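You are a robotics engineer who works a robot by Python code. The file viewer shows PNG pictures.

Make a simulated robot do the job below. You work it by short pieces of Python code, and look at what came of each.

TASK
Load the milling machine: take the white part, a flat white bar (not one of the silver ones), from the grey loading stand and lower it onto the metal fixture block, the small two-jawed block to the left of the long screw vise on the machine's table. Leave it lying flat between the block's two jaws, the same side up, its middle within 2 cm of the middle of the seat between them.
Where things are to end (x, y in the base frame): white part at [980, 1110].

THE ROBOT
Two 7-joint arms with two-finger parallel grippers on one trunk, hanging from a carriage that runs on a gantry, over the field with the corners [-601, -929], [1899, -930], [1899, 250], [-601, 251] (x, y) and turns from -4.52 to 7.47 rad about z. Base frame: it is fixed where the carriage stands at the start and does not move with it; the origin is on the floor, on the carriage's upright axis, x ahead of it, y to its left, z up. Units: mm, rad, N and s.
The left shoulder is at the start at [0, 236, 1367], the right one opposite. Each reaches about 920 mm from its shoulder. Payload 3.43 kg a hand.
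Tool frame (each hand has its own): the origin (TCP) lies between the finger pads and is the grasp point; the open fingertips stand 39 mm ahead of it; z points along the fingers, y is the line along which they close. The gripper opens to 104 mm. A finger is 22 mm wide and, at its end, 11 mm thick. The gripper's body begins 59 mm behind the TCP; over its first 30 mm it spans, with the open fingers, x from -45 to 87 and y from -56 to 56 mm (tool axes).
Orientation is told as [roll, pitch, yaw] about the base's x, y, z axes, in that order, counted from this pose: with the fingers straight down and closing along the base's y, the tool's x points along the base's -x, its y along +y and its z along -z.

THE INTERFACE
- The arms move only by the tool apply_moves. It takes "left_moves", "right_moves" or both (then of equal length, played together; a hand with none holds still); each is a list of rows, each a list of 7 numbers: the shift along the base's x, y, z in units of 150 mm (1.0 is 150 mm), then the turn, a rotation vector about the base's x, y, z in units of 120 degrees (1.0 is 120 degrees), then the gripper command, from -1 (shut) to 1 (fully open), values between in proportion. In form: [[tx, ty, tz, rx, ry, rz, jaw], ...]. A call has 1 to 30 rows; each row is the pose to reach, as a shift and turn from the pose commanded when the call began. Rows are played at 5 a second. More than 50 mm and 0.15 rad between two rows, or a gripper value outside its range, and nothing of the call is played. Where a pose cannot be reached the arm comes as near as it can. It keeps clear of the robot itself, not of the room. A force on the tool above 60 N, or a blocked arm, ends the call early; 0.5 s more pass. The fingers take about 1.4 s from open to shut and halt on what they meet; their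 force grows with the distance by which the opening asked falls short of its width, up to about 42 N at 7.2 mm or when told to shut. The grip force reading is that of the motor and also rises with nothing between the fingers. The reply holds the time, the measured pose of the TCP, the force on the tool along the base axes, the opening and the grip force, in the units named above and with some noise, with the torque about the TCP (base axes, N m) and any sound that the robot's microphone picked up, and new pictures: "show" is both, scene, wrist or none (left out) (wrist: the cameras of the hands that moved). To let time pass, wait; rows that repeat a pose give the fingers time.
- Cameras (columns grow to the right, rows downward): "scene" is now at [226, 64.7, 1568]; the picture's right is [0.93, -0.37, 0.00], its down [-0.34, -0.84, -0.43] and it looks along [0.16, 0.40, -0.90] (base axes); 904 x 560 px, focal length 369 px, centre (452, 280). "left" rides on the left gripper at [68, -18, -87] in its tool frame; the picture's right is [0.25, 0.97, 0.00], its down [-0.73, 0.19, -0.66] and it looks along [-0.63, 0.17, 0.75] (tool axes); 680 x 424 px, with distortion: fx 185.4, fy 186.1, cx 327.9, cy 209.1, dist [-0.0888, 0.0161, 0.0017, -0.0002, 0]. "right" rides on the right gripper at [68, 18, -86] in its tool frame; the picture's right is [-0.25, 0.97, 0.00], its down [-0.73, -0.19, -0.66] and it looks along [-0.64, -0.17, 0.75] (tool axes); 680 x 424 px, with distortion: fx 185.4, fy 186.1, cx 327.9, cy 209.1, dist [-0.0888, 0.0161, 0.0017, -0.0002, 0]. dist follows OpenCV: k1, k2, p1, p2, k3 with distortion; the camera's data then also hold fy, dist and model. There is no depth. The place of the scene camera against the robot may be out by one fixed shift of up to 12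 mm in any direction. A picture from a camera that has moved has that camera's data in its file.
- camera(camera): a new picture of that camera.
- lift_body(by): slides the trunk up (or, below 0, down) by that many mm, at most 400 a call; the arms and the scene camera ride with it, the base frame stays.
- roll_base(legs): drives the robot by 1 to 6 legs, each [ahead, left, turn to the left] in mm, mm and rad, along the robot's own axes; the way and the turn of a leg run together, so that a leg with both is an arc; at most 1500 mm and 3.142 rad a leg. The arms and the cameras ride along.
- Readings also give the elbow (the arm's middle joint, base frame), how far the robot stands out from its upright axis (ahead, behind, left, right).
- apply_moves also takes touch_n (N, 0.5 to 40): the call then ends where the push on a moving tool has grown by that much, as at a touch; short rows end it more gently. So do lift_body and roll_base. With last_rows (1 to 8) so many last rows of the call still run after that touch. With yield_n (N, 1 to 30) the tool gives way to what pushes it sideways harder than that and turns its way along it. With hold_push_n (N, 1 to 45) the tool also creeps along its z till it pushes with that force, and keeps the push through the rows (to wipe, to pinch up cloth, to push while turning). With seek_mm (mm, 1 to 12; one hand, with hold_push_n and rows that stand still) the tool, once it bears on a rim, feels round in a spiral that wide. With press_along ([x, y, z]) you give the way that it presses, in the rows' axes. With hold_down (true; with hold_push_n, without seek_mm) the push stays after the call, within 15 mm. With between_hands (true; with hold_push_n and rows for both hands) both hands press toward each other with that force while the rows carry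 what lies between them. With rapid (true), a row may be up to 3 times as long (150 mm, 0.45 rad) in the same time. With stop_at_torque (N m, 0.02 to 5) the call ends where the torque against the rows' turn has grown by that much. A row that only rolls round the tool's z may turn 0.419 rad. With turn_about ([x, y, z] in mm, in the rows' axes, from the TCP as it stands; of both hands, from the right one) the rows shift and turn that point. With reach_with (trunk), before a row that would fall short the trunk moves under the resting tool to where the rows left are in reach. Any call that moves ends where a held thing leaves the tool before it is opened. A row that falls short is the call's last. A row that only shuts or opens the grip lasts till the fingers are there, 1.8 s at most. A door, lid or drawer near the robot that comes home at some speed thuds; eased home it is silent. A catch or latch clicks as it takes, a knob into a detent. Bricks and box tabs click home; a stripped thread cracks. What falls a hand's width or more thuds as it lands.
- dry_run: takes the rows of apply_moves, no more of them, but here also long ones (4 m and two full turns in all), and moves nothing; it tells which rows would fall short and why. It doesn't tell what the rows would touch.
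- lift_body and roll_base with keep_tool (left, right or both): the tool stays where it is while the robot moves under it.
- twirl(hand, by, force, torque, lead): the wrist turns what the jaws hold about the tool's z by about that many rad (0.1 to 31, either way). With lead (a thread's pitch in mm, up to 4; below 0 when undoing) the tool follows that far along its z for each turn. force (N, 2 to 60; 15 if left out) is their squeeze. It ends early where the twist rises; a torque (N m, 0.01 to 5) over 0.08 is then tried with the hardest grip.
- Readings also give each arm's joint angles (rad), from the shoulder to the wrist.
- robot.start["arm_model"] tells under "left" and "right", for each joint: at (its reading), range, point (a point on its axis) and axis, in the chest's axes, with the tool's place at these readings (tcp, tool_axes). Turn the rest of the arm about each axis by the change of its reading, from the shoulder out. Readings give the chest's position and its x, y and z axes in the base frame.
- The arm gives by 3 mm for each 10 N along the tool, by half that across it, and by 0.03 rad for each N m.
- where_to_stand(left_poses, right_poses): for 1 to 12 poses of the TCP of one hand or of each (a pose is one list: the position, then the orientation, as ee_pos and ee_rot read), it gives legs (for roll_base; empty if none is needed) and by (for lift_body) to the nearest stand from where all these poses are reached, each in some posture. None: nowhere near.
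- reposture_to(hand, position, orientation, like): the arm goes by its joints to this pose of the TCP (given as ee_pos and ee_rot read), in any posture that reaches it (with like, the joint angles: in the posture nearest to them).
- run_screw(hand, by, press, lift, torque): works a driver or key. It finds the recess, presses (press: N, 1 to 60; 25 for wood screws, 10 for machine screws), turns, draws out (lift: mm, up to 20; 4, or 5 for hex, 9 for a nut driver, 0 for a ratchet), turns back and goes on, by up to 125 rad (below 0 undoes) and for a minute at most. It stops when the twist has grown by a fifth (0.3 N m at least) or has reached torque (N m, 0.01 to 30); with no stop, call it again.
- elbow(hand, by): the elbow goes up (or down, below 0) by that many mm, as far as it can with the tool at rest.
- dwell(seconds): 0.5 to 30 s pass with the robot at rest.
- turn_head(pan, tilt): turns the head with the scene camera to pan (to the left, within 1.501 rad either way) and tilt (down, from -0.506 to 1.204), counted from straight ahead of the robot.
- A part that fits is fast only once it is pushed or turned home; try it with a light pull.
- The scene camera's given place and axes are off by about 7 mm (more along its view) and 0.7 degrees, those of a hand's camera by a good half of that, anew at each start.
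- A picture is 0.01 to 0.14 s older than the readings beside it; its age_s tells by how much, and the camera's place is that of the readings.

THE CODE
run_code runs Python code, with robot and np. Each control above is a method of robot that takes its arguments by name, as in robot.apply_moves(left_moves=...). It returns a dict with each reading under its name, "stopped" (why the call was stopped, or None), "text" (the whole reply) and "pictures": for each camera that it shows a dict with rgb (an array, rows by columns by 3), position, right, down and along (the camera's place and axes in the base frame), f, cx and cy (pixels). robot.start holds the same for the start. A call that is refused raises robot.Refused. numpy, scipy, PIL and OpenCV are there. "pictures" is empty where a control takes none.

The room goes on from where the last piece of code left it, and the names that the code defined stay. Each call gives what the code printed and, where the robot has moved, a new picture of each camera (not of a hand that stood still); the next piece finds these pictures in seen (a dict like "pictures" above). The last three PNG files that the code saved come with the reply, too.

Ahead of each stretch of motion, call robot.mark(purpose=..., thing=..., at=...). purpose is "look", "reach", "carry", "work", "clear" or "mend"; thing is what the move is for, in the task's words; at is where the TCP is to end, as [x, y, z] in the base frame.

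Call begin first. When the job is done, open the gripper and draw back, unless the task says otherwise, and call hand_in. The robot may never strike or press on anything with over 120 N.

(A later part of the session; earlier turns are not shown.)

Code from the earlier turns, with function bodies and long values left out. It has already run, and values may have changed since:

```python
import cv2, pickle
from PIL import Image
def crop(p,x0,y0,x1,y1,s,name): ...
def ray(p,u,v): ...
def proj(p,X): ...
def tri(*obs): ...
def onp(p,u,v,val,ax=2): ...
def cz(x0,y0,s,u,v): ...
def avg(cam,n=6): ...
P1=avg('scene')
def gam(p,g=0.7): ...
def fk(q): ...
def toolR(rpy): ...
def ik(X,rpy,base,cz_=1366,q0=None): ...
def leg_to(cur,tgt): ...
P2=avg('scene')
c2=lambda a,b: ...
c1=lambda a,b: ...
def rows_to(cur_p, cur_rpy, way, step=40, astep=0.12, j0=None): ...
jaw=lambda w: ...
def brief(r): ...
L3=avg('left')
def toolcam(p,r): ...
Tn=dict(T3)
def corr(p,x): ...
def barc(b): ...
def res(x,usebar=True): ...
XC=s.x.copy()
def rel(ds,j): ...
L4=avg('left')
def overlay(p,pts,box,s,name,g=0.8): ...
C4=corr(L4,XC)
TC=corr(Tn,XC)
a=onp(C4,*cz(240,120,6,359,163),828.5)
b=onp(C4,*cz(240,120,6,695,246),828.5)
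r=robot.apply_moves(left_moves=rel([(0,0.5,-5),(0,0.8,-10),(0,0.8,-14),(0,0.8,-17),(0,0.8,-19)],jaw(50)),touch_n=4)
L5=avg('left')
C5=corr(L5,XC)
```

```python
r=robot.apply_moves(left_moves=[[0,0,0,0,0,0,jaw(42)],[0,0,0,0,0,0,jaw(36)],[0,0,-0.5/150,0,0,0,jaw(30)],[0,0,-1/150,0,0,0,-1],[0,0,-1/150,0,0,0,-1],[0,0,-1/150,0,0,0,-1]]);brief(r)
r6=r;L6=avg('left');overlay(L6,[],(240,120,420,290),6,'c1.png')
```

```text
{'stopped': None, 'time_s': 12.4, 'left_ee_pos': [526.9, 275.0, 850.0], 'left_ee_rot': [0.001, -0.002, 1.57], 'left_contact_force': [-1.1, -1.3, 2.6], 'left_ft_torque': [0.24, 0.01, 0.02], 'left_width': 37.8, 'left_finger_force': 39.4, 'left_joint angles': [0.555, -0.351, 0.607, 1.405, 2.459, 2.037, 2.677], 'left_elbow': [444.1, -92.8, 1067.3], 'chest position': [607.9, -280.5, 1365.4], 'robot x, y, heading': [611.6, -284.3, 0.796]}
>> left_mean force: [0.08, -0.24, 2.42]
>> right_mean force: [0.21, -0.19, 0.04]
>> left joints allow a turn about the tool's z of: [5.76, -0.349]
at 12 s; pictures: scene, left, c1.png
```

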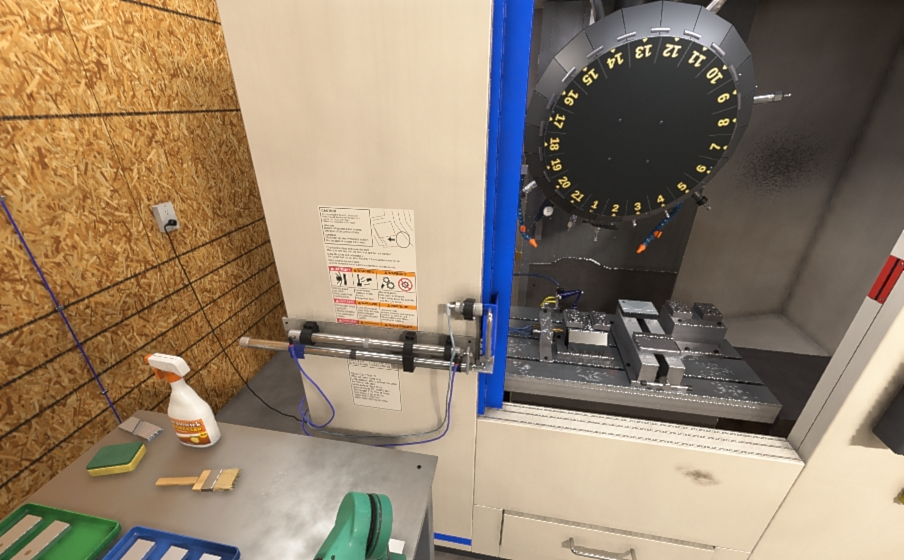

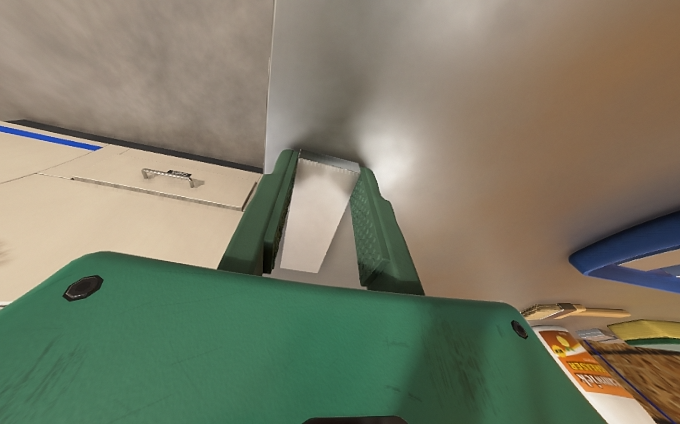

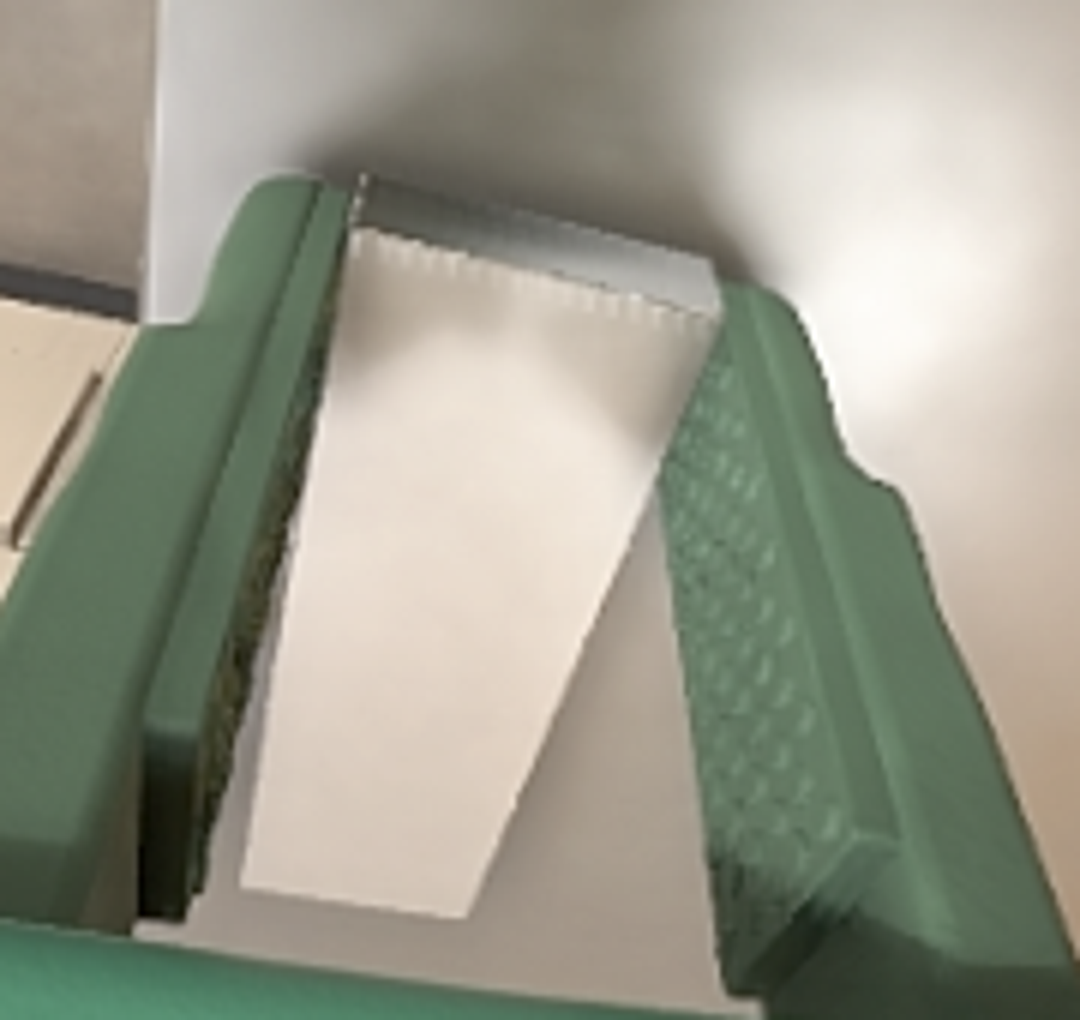

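```python
robot.mark(purpose='carry',thing='white part',at=[980,1055,1000])
r=robot.apply_moves(left_moves=rel([(0,0,5),(0,0,15),(0,0,30)],-1));brief(r)
r7=r;L7=avg('left');overlay(L7,[cz(240,120,6,*a) for a in[(468,917),(242,884),(349,227),(720,318)]],(240,120,420,290),6,'c1.png')
```

```text
{'stopped': None, 'time_s': 13.5, 'left_ee_pos': [528.1, 274.3, 879.2], 'left_ee_rot': [0.001, -0.001, 1.57], 'left_contact_force': [-0.1, -0.1, -1.4], 'left_ft_torque': [-0.09, 0.02, -0.02], 'left_width': 37.8, 'left_finger_force': 39.7, 'left_joint angles': [0.555, -0.377, 0.661, 1.442, 2.402, 2.142, 2.616], 'left_elbow': [442.9, -98.3, 1072.6], 'chest position': [607.9, -280.7, 1365.3], 'robot x, y, heading': [611.6, -284.3, 0.796]}
>> left joints allow a turn about the tool's z of: [5.76, -0.349]
at 13 s; pictures: scene, left, c1.png
```

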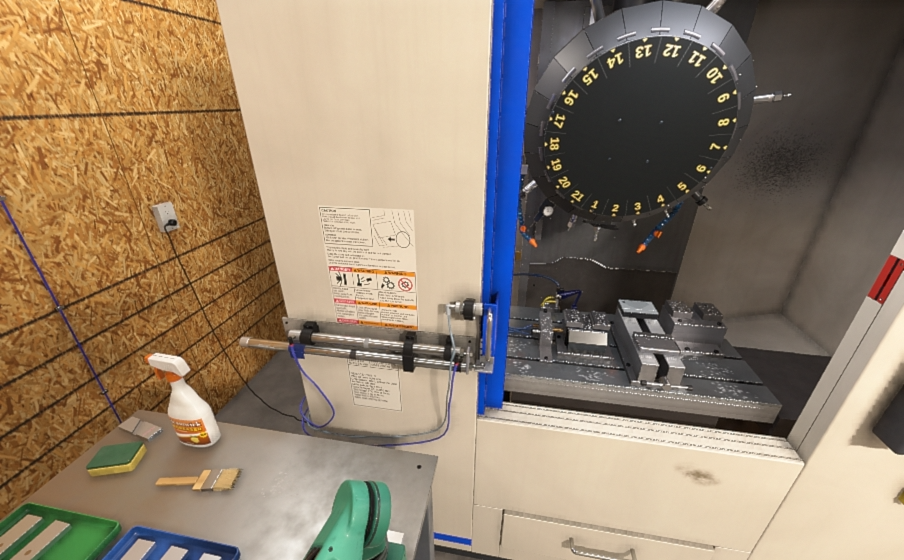

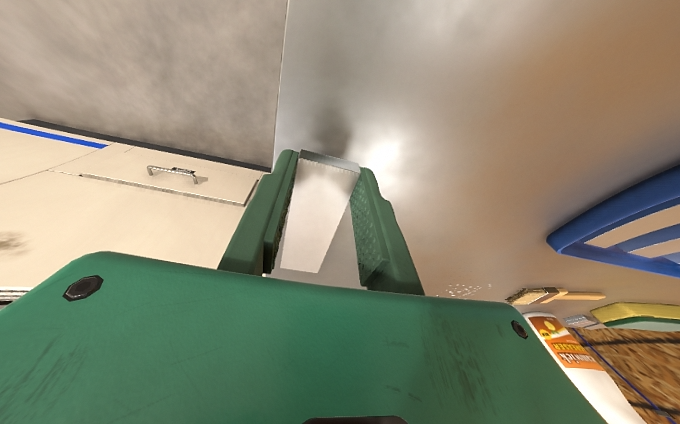

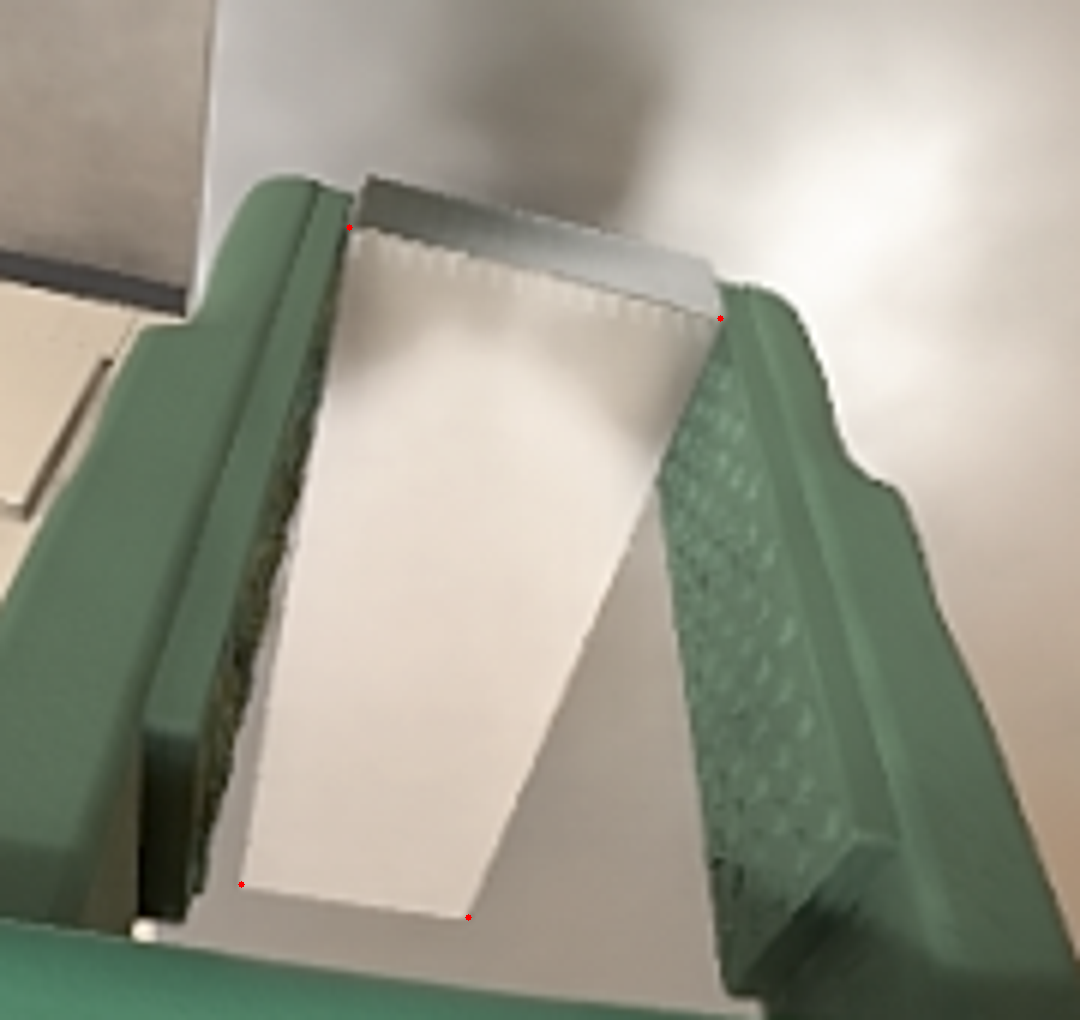

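```python
print(ik([980,1055,995],[0,0,np.pi/2],(1045,243,0.796))[:2])
print('vise top',tri((P1,*cz(410,180,5,240,458)),(P2,*cz(480,150,4,555,600))),tri((P1,*cz(410,180,5,465,597)),(P2,*cz(480,150,4,640,790))))
r=robot.apply_moves(left_moves=rel([(4,0,20),(14,0,50),(28,0,82),(44,0,114),(60,0,144),(70,0,165),(73,0,171)],-1));brief(r)
assert r['stopped'] is None and r['left_width']>35 and r['left_ee_pos'][2]>1045
r=robot.roll_base(legs=[leg_to(r['robot x, y, heading'],(1045,245,r['robot x, y, heading'][2]))]);brief(r)
r8=r;L8=avg('left');P8=avg('scene')
u,v=proj(P8,[985,1110,965]).astype(int);print(u,v)
crop(gam(P8),u-60,v-45,u+60,v+45,9,'c2.png')
bp=[cz(240,120,6,*a) for a in[(468,917),(242,884),(349,227),(720,318)]]
overlay(L8,bp,(240,120,420,290),6,'c1.png')
```

```text
(array([0.62, 0.79, 0.32, 0.55, 2.46, 2.04, 2.62]), np.float64(0.0))
vise top (array([1120.9, 1242.3,  981. ]), [0.3, 0.3]) (array([1123.7,  963.3,  969.4]), [0.7, 0.7])
{'stopped': None, 'time_s': 15.6, 'left_ee_pos': [600.1, 273.4, 1048.8], 'left_ee_rot': [0.0, 0.0, 1.566], 'left_contact_force': [-0.3, 0.6, -1.3], 'left_ft_torque': [-0.04, 0.01, -0.04], 'left_width': 37.8, 'left_finger_force': 39.8, 'left_joint angles': [0.382, -0.435, 1.18, 1.297, 1.908, 2.794, 2.295], 'left_elbow': [464.3, -54.8, 1127.9], 'chest position': [607.9, -280.7, 1365.3], 'robot x, y, heading': [611.6, -284.3, 0.796]}
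>> left joints allow a turn about the tool's z of: [5.585, -0.698]
{'stopped': None, 'time_s': 19.4, 'left_ee_pos': [1022.4, 791.4, 1048.1], 'left_ee_rot': [0.0, 0.0, 1.566], 'left_contact_force': [0.6, 0.1, -0.5], 'left_ft_torque': [-0.08, 0.0, 0.01], 'left_width': 37.8, 'left_finger_force': 40.1, 'left_joint angles': [0.382, -0.436, 1.18, 1.3, 1.909, 2.793, 2.297], 'left_elbow': [888.8, 465.8, 1126.2], 'chest position': [1030.4, 236.9, 1366.6], 'robot x, y, heading': [1028.7, 238.8, 0.794]}
428 416
at 19 s; pictures: scene, right, left, c2.png, c1.png
```

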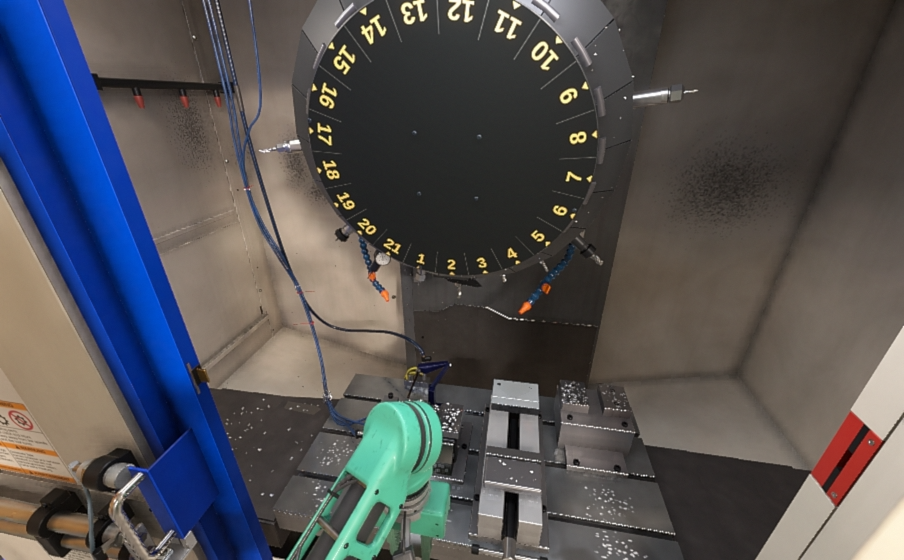

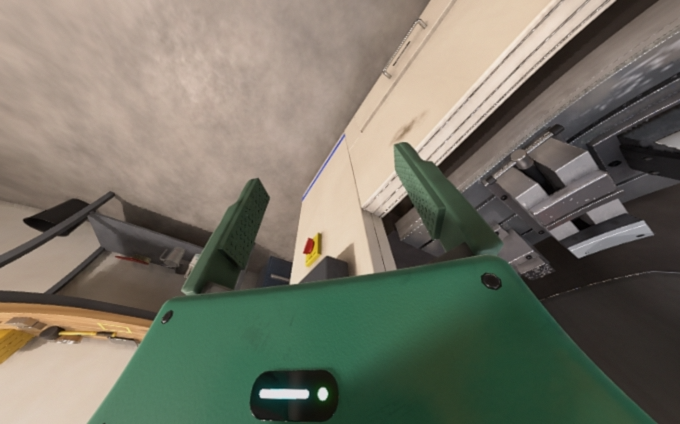

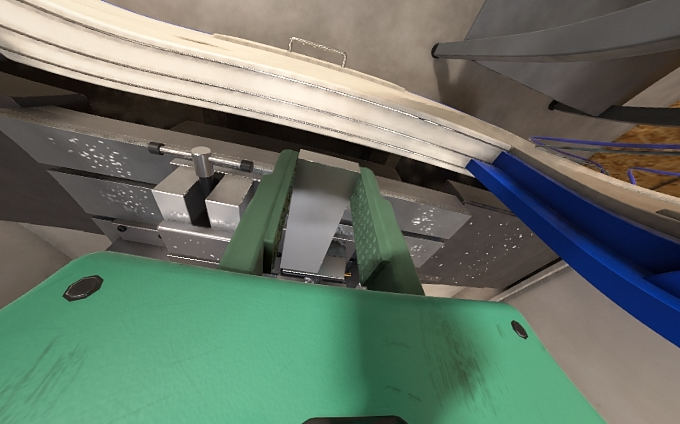

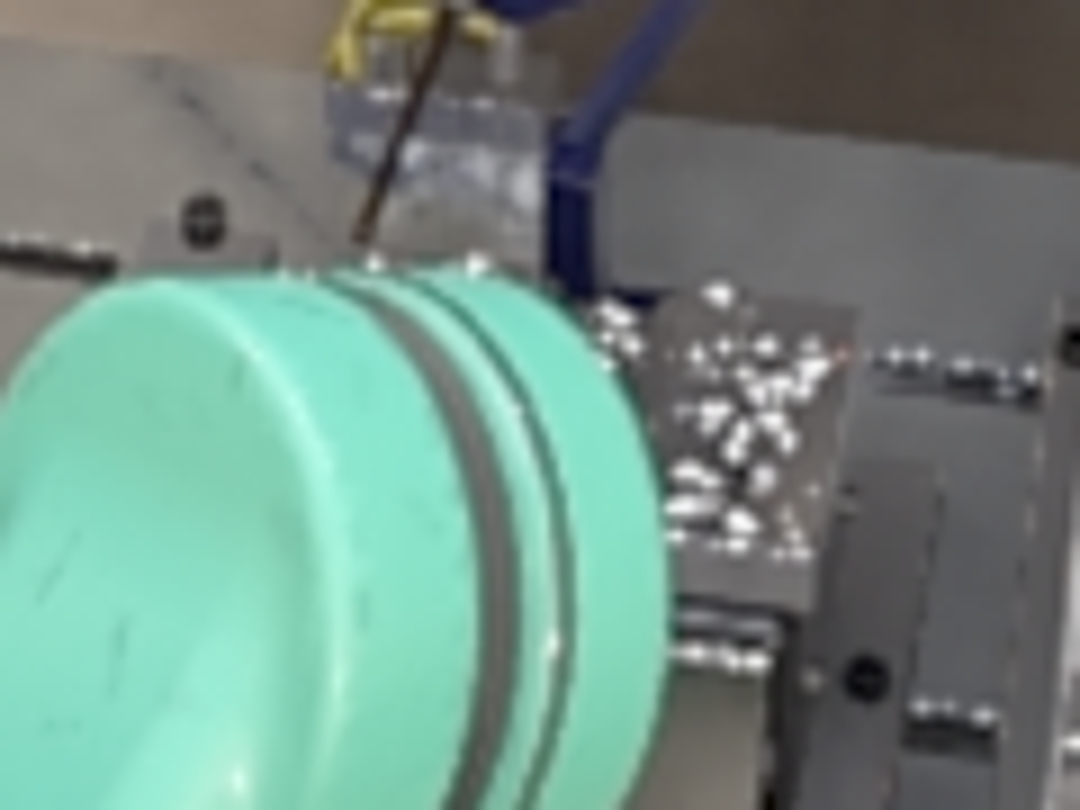

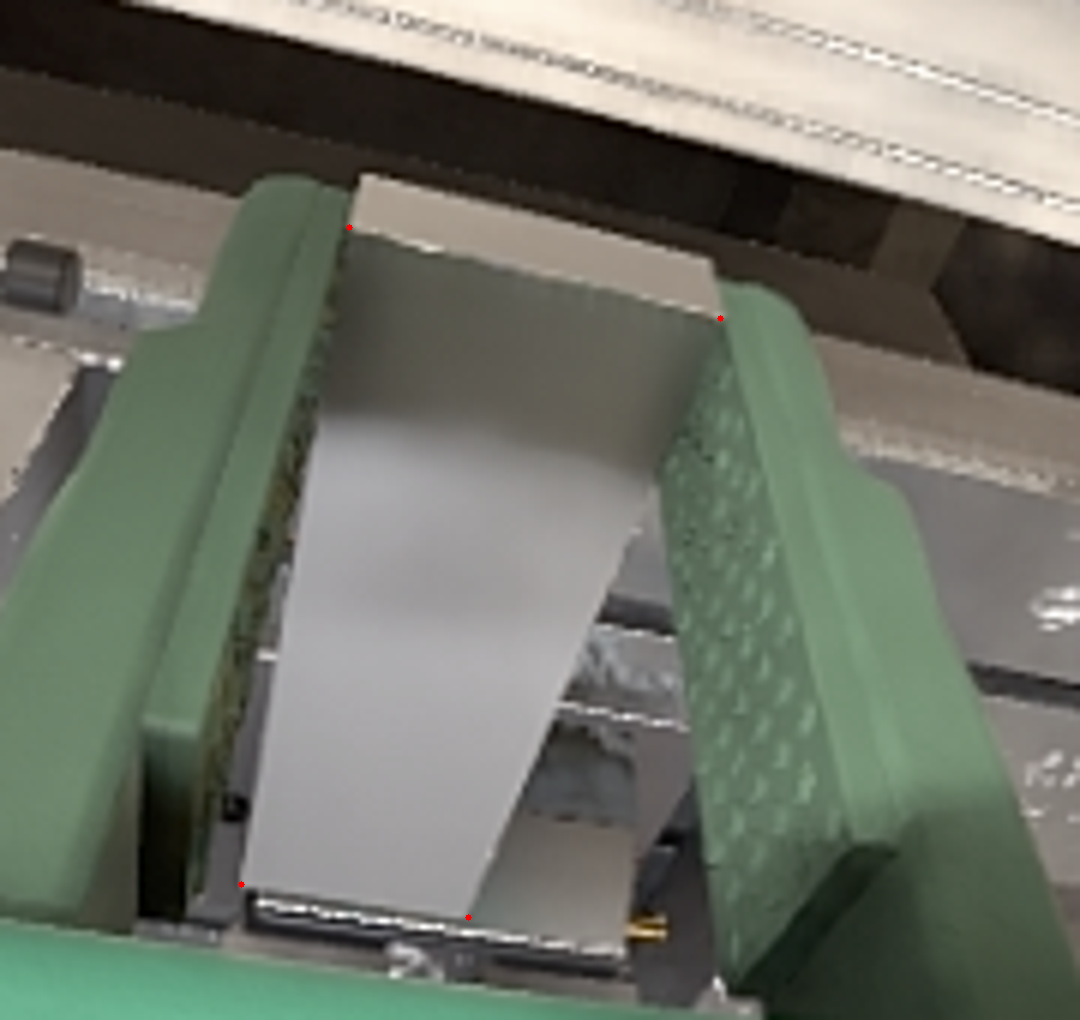

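```python
c8=lambda a,b:(P8,*cz(368,371,9,a,b))
print('R_fr',tri(c1(712,337),c2(880,510),c8(818,556)),'R_br',tri(c2(822,352),c8(860,308)),onp(*c8(860,308),977))
print('turret2',tri((P1,451.5,195),(P2,616,209),(P8,451,264)),'dial',tri((P2,548,211),(P8,383,258)),'tool',tri((P2,595.5,241),(P8,459,298)))
C8=corr(L8,XC)
print('w_tl',onp(C8,*cz(240,120,6,625,952),1046,1),'w_tr',onp(C8,*cz(240,120,6,256,903),1046,1))
def shifted(p,d):
    q=dict(p);q['position']=p['position']+np.array(d);return q
ims=[]
for tgt in [(1000,900,1048),(1010,950,1048),(1015,980,1048),(1000,980,1040),(980,1000,1040),(980,1052,1030)]:
    q=shifted(C8,np.array(tgt)-np.array(r['left_ee_pos']))
    s=3;im=np.array(Image.fromarray(L8['rgb']).crop((240,120,420,300)).resize((540,540)))
    for x0,x1 in((912,957),(1003,1048)):
        pts=np.array([(proj(q,[x,y,976])+.5-[240,120])*s for x,y in[(x0,1068),(x1,1068),(x1,1152),(x0,1152)]]).astype(np.int32)
        cv2.polylines(im,[pts],True,(255,0,0),1)
    cv2.putText(im,str(tgt),(5,20),0,0.6,(0,0,255),2);ims.append(im)
Image.fromarray(np.vstack([np.hstack(ims[:3]),np.hstack(ims[3:])])).save('c1.png')
crop(P2,0,340,300,560,4,'c2.png')
R8=avg('right');crop(gam(R8),560,90,680,220,8,'c3.png')
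```

```text
R_fr (array([1061.6, 1070.5,  972.1]), [1.6, 2.1, 1.0]) R_br (array([1060.3, 1153.8,  973.7]), [0.9, 0.9]) [1061.3 1149.5  977. ]
turret2 (array([1031. , 1161. , 1334.3]), [2.0, 0.6, 2.1]) dial (array([ 839.4, 1284.2, 1286.1]), [0.1, 0.1]) tool (array([1023. , 1319. , 1173.6]), [0.4, 0.4])
w_tl [ 924. 1046.  948.] w_tr [1041.8 1046.   948.2]
at 19 s; pictures: c1.png, c2.png, c3.png
```

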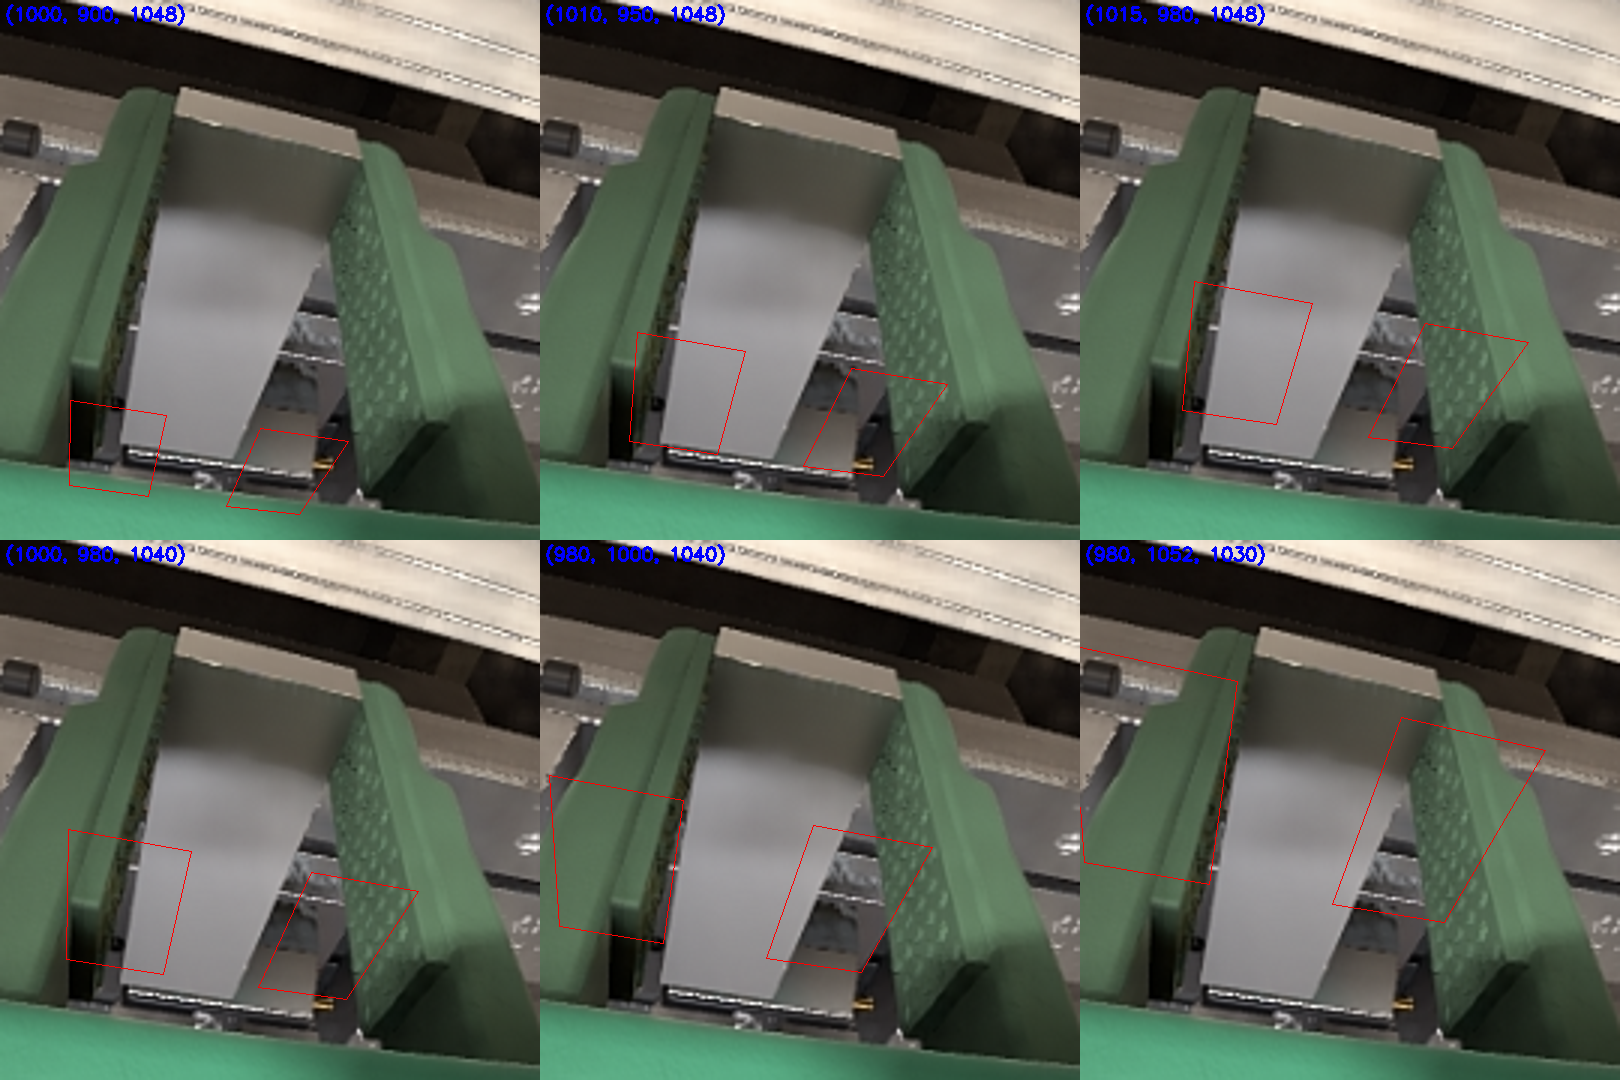

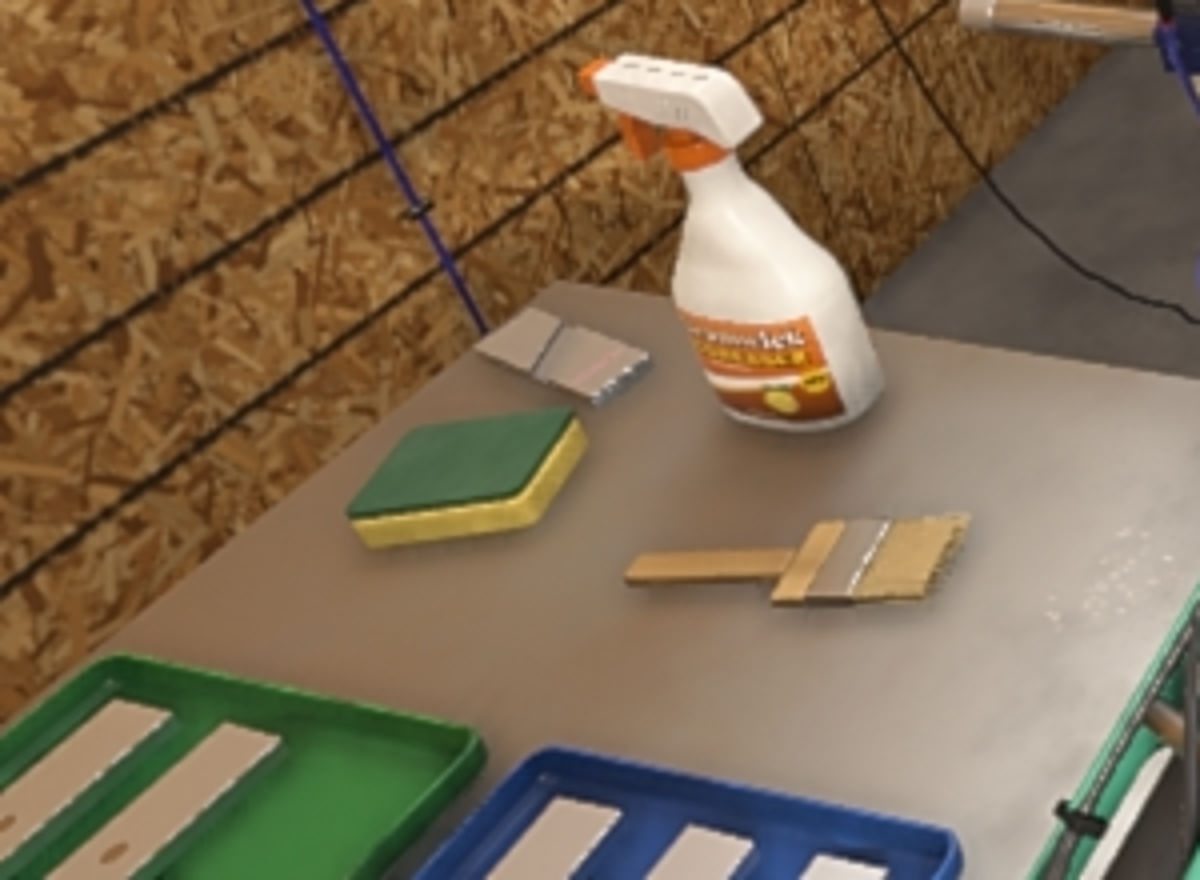

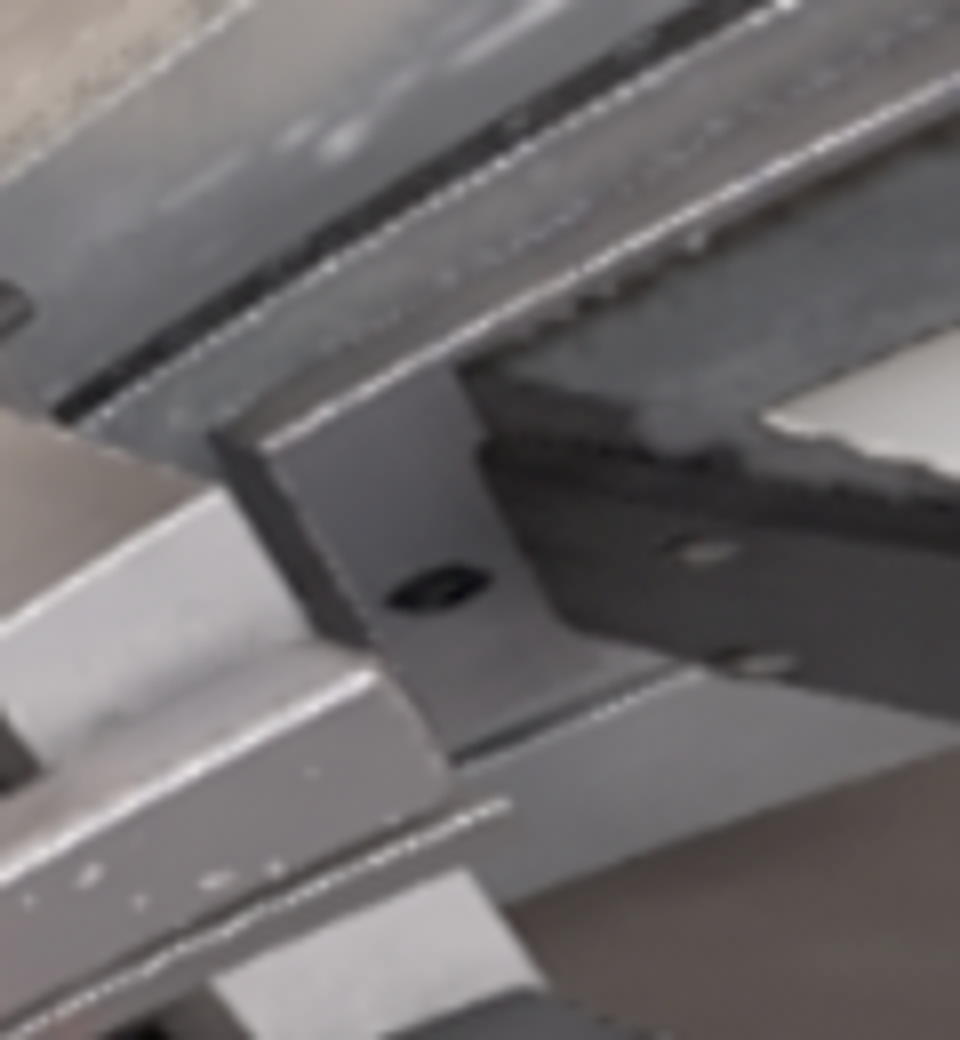

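```python
rows=rows_to(r['left_ee_pos'],r['left_ee_rot'],[([1008,880,1020],[0,0,np.pi/2],-1),([982,1052,1018],[0,0,np.pi/2],-1),([982,1052,985],[0,0,np.pi/2],-1)],step=25)
print(robot.dry_run(left_moves=rows)['text'])
r=robot.apply_moves(left_moves=rows_to(r['left_ee_pos'],r['left_ee_rot'],[([1008,880,1020],[0,0,np.pi/2],-1)],step=25));brief(r)
r9=r;L9=avg('left',10);print(L9['position'],toolcam(L9,r)['position'])
overlay(L9,bp,(255,235,375,300),11,'c1.png')
```

```text
every row is in reach
{'stopped': None, 'time_s': 20.7, 'left_ee_pos': [1009.2, 880.2, 1020.5], 'left_ee_rot': [0.0, 0.0, 1.566], 'left_contact_force': [0.1, -0.3, -0.6], 'left_ft_torque': [-0.06, 0.04, 0.0], 'left_width': 37.8, 'left_finger_force': 39.3, 'left_joint angles': [0.476, -0.07, 0.935, 1.086, 2.121, 2.546, 2.416], 'left_elbow': [901.0, 534.1, 1128.9], 'chest position': [1030.6, 237.5, 1367.3], 'robot x, y, heading': [1029.0, 239.1, 0.794]}
>> left joints allow a turn about the tool's z of: [5.585, -0.873]
[1026.2  812.6 1105.5] [ 67.5176852  -17.32403491 -85.        ]
at 21 s; pictures: scene, left, c1.png
```

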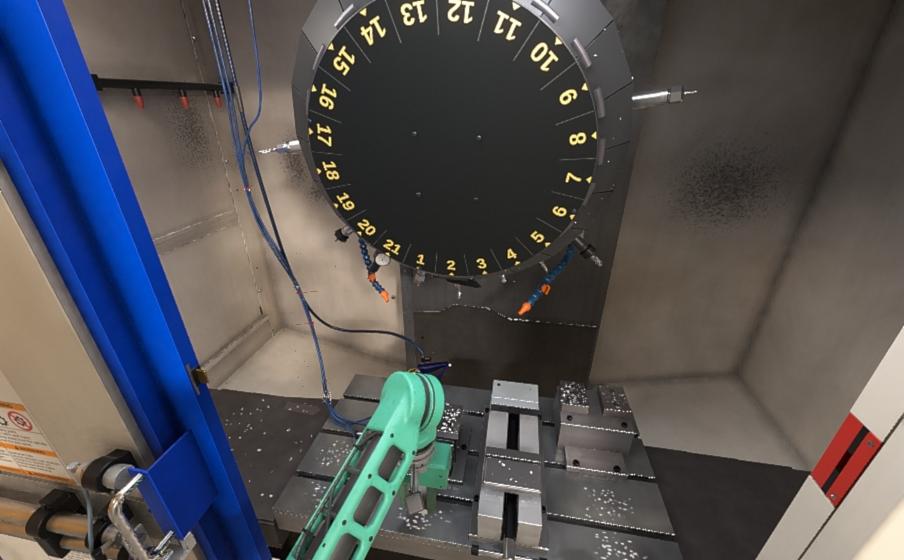

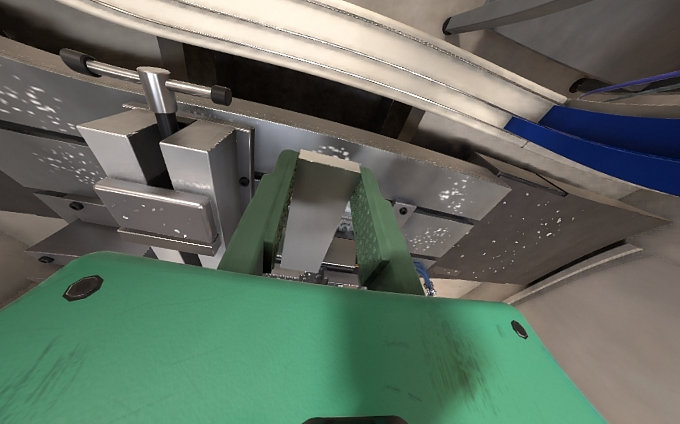

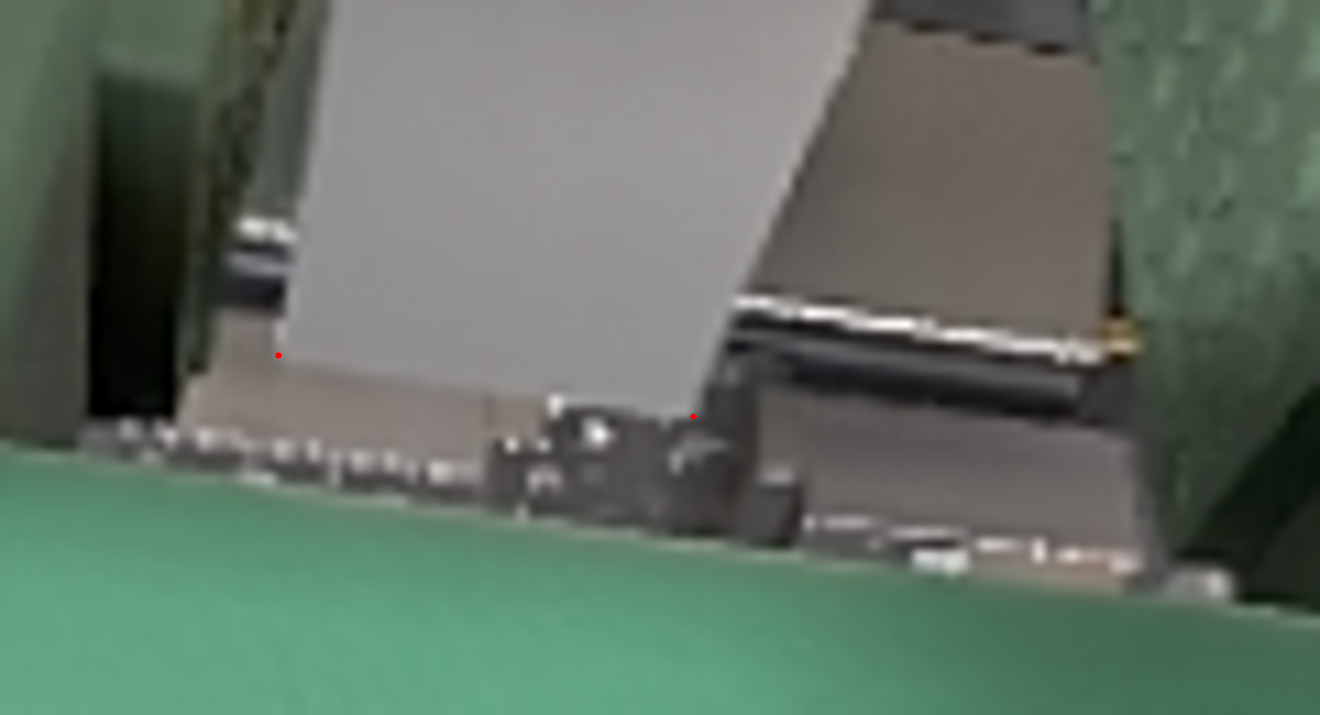

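```python
C9=corr(L9,XC)
c9=lambda a,b:(C9,*cz(255,235,11,a,b))
print('w_tl',tri((C8,*cz(240,120,6,625,952)),c9(1103,355)))
for y in (1064,1070):
  for n,a in dict(Rtop=(482,472),Rledge_o=(487,437),Rledge_i=(550,447),Lledge_i=(757,477),Lledge_o=(803,483),Ltop=(803,519),Lout=(1165,567),Rout=(172,436),Lbot=(758,385),w=(1103,355)).items():
    print(y,n,onp(*c9(*a),y,1))
def rect(p,x0,x1,y0,y1,val,ax=2,s=8,g=0.7,gain=1):
    xs=np.arange(x0,x1,1/s);ys=np.arange(y1,y0,-1/s);A,B=np.meshgrid(xs,ys)
    X=np.stack([A,B,np.full_like(A,val)] if ax==2 else [A,np.full_like(A,val),B],-1)-p['position']
    c=X@np.array([p['right'],p['down'],p['along']]).T;x=c[...,0]/c[...,2];y=c[...,1]/c[...,2]
    if 'dist' in p:
        k1,k2,p1,p2,_=p['dist'];q=x*x+y*y;f=1+k1*q+k2*q*q
        x,y=x*f+2*p1*x*y+p2*(q+2*x*x),y*f+p1*(q+2*y*y)+2*p2*x*y
    im=cv2.remap(np.clip(gam(p,g)*float(gain),0,255).astype(np.uint8),(p['cx']+p['f']*x).astype(np.float32),(p['cy']+p.get('fy',p['f'])*y).astype(np.float32),cv2.INTER_CUBIC)
    for t in range(int(np.ceil(x0/10)*10),int(x1),10):
        cv2.line(im,(int((t-x0)*s),0),(int((t-x0)*s),12),(255,0,0));cv2.putText(im,str(t),(int((t-x0)*s)-15,26),0,0.4,(255,255,0))
    for t in range(int(np.ceil(y0/10)*10),int(y1),10):
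        cv2.line(im,(0,int((y1-t)*s)),(12,int((y1-t)*s)),(255,0,0));cv2.putText(im,str(t),(14,int((y1-t)*s)+4),0,0.4,(255,255,0))
    return im
Image.fromarray(rect(C9,905,1060,925,990,1068,1,gain=1.3)).save('c1.png')
# bar in tool frame
for z in (16,17,18,19): print(z,[onp(TC,*a,z) for a in bp])
```

```text
w_tl (array([ 922.2, 1051. ,  945.1]), [0.0, 0.0])
1064 Rtop [1003.6 1064.   966.7]
1064 Rledge_o [1003.5 1064.   961.8]
1064 Rledge_i [ 995.2 1064.   962. ]
1064 Lledge_i [ 967.6 1064.   962.4]
1064 Lledge_o [ 961.4 1064.   962.4]
1064 Ltop [ 961.4 1064.   967.5]
1064 Lout [ 911.1 1064.   968.2]
1064 Rout [1042.5 1064.   967.8]
1064 Lbot [ 967.8 1064.   948.8]
1064 w [ 916.6 1064.   936.4]
1070 Rtop [1003.1 1070.   963.5]
1070 Rledge_o [1003.  1070.   958.4]
1070 Rledge_i [ 994.6 1070.   958.6]
1070 Lledge_i [ 966.3 1070.   959. ]
1070 Lledge_o [ 959.9 1070.   959. ]
1070 Ltop [ 959.9 1070.   964.2]
1070 Lout [ 908.4 1070.   964.9]
1070 Rout [1043.  1070.   964.5]
1070 Lbot [ 966.5 1070.   945.1]
1070 w [ 914.  1070.   932.4]
16 [array([-102.3,   17.5,   16. ]), array([-102.1,  -19.3,   16. ]), array([ 11.9, -18.6,  16. ]), array([11.4, 18. , 16. ])]
17 [array([-104. ,   17.8,   17. ]), array([-103.8,  -19.3,   17. ]), array([ 11.4, -18.6,  17. ]), array([10.9, 18.3, 17. ])]
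18 [array([-105.7,   18.1,   18. ]), array([-105.5,  -19.4,   18. ]), array([ 10.9, -18.7,  18. ]), array([10.4, 18.6, 18. ])]
19 [array([-107.4,   18.4,   19. ]), array([-107.2,  -19.5,   19. ]), array([ 10.4, -18.7,  19. ]), array([ 9.9, 19. , 19. ])]
at 21 s; pictures: c1.png
```

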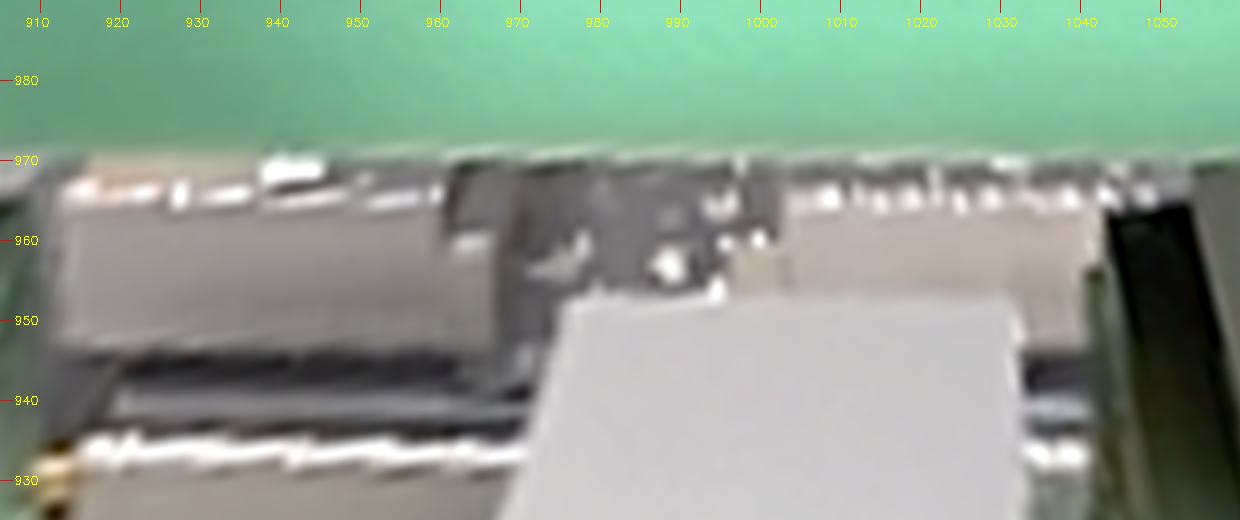

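```python
print('hose',tri(c2(447,293),c8(572,180)))
d=np.array([-16,105,-5.])
rows=[[*(d*f/150),0,0,0.009*f/2.094,-1] for f in (0.15,0.4,0.65,0.87,1)]
r=robot.apply_moves(left_moves=rows);brief(r)
r10=r;L10=avg('left',10);C10=corr(L10,XC);print(L10['position'],toolcam(L10,r)['position'])
overlay(L10,bp,(240,130,440,300),6,'c1.png',0.65)
Image.fromarray(rect(C10,890,1070,1030,1190,965.5,2,s=6,gain=1.2)).save('c2.png')
P10=avg('scene');crop(gam(P10),368,351,488,471,9,'c3.png')
```

```text
hose (array([ 966.3, 1215.6,  948.3]), [1.4, 1.4])
{'stopped': None, 'time_s': 22.3, 'left_ee_pos': [993.4, 984.7, 1017.4], 'left_ee_rot': [0.001, 0.0, 1.576], 'left_contact_force': [0.4, -0.1, -1.3], 'left_ft_torque': [-0.08, 0.01, -0.02], 'left_width': 37.8, 'left_finger_force': 40.0, 'left_joint angles': [0.552, 0.414, 0.632, 0.791, 2.286, 2.321, 2.515], 'left_elbow': [910.1, 621.1, 1168.8], 'chest position': [1030.6, 237.6, 1367.2], 'robot x, y, heading': [1029.0, 239.1, 0.794]}
>> left joints allow a turn about the tool's z of: [5.585, -0.524]
[1011.3  916.  1103.4] [ 68.7922152  -17.45625816 -86.01749926]
at 22 s; pictures: scene, left, c1.png, c2.png, c3.png
```

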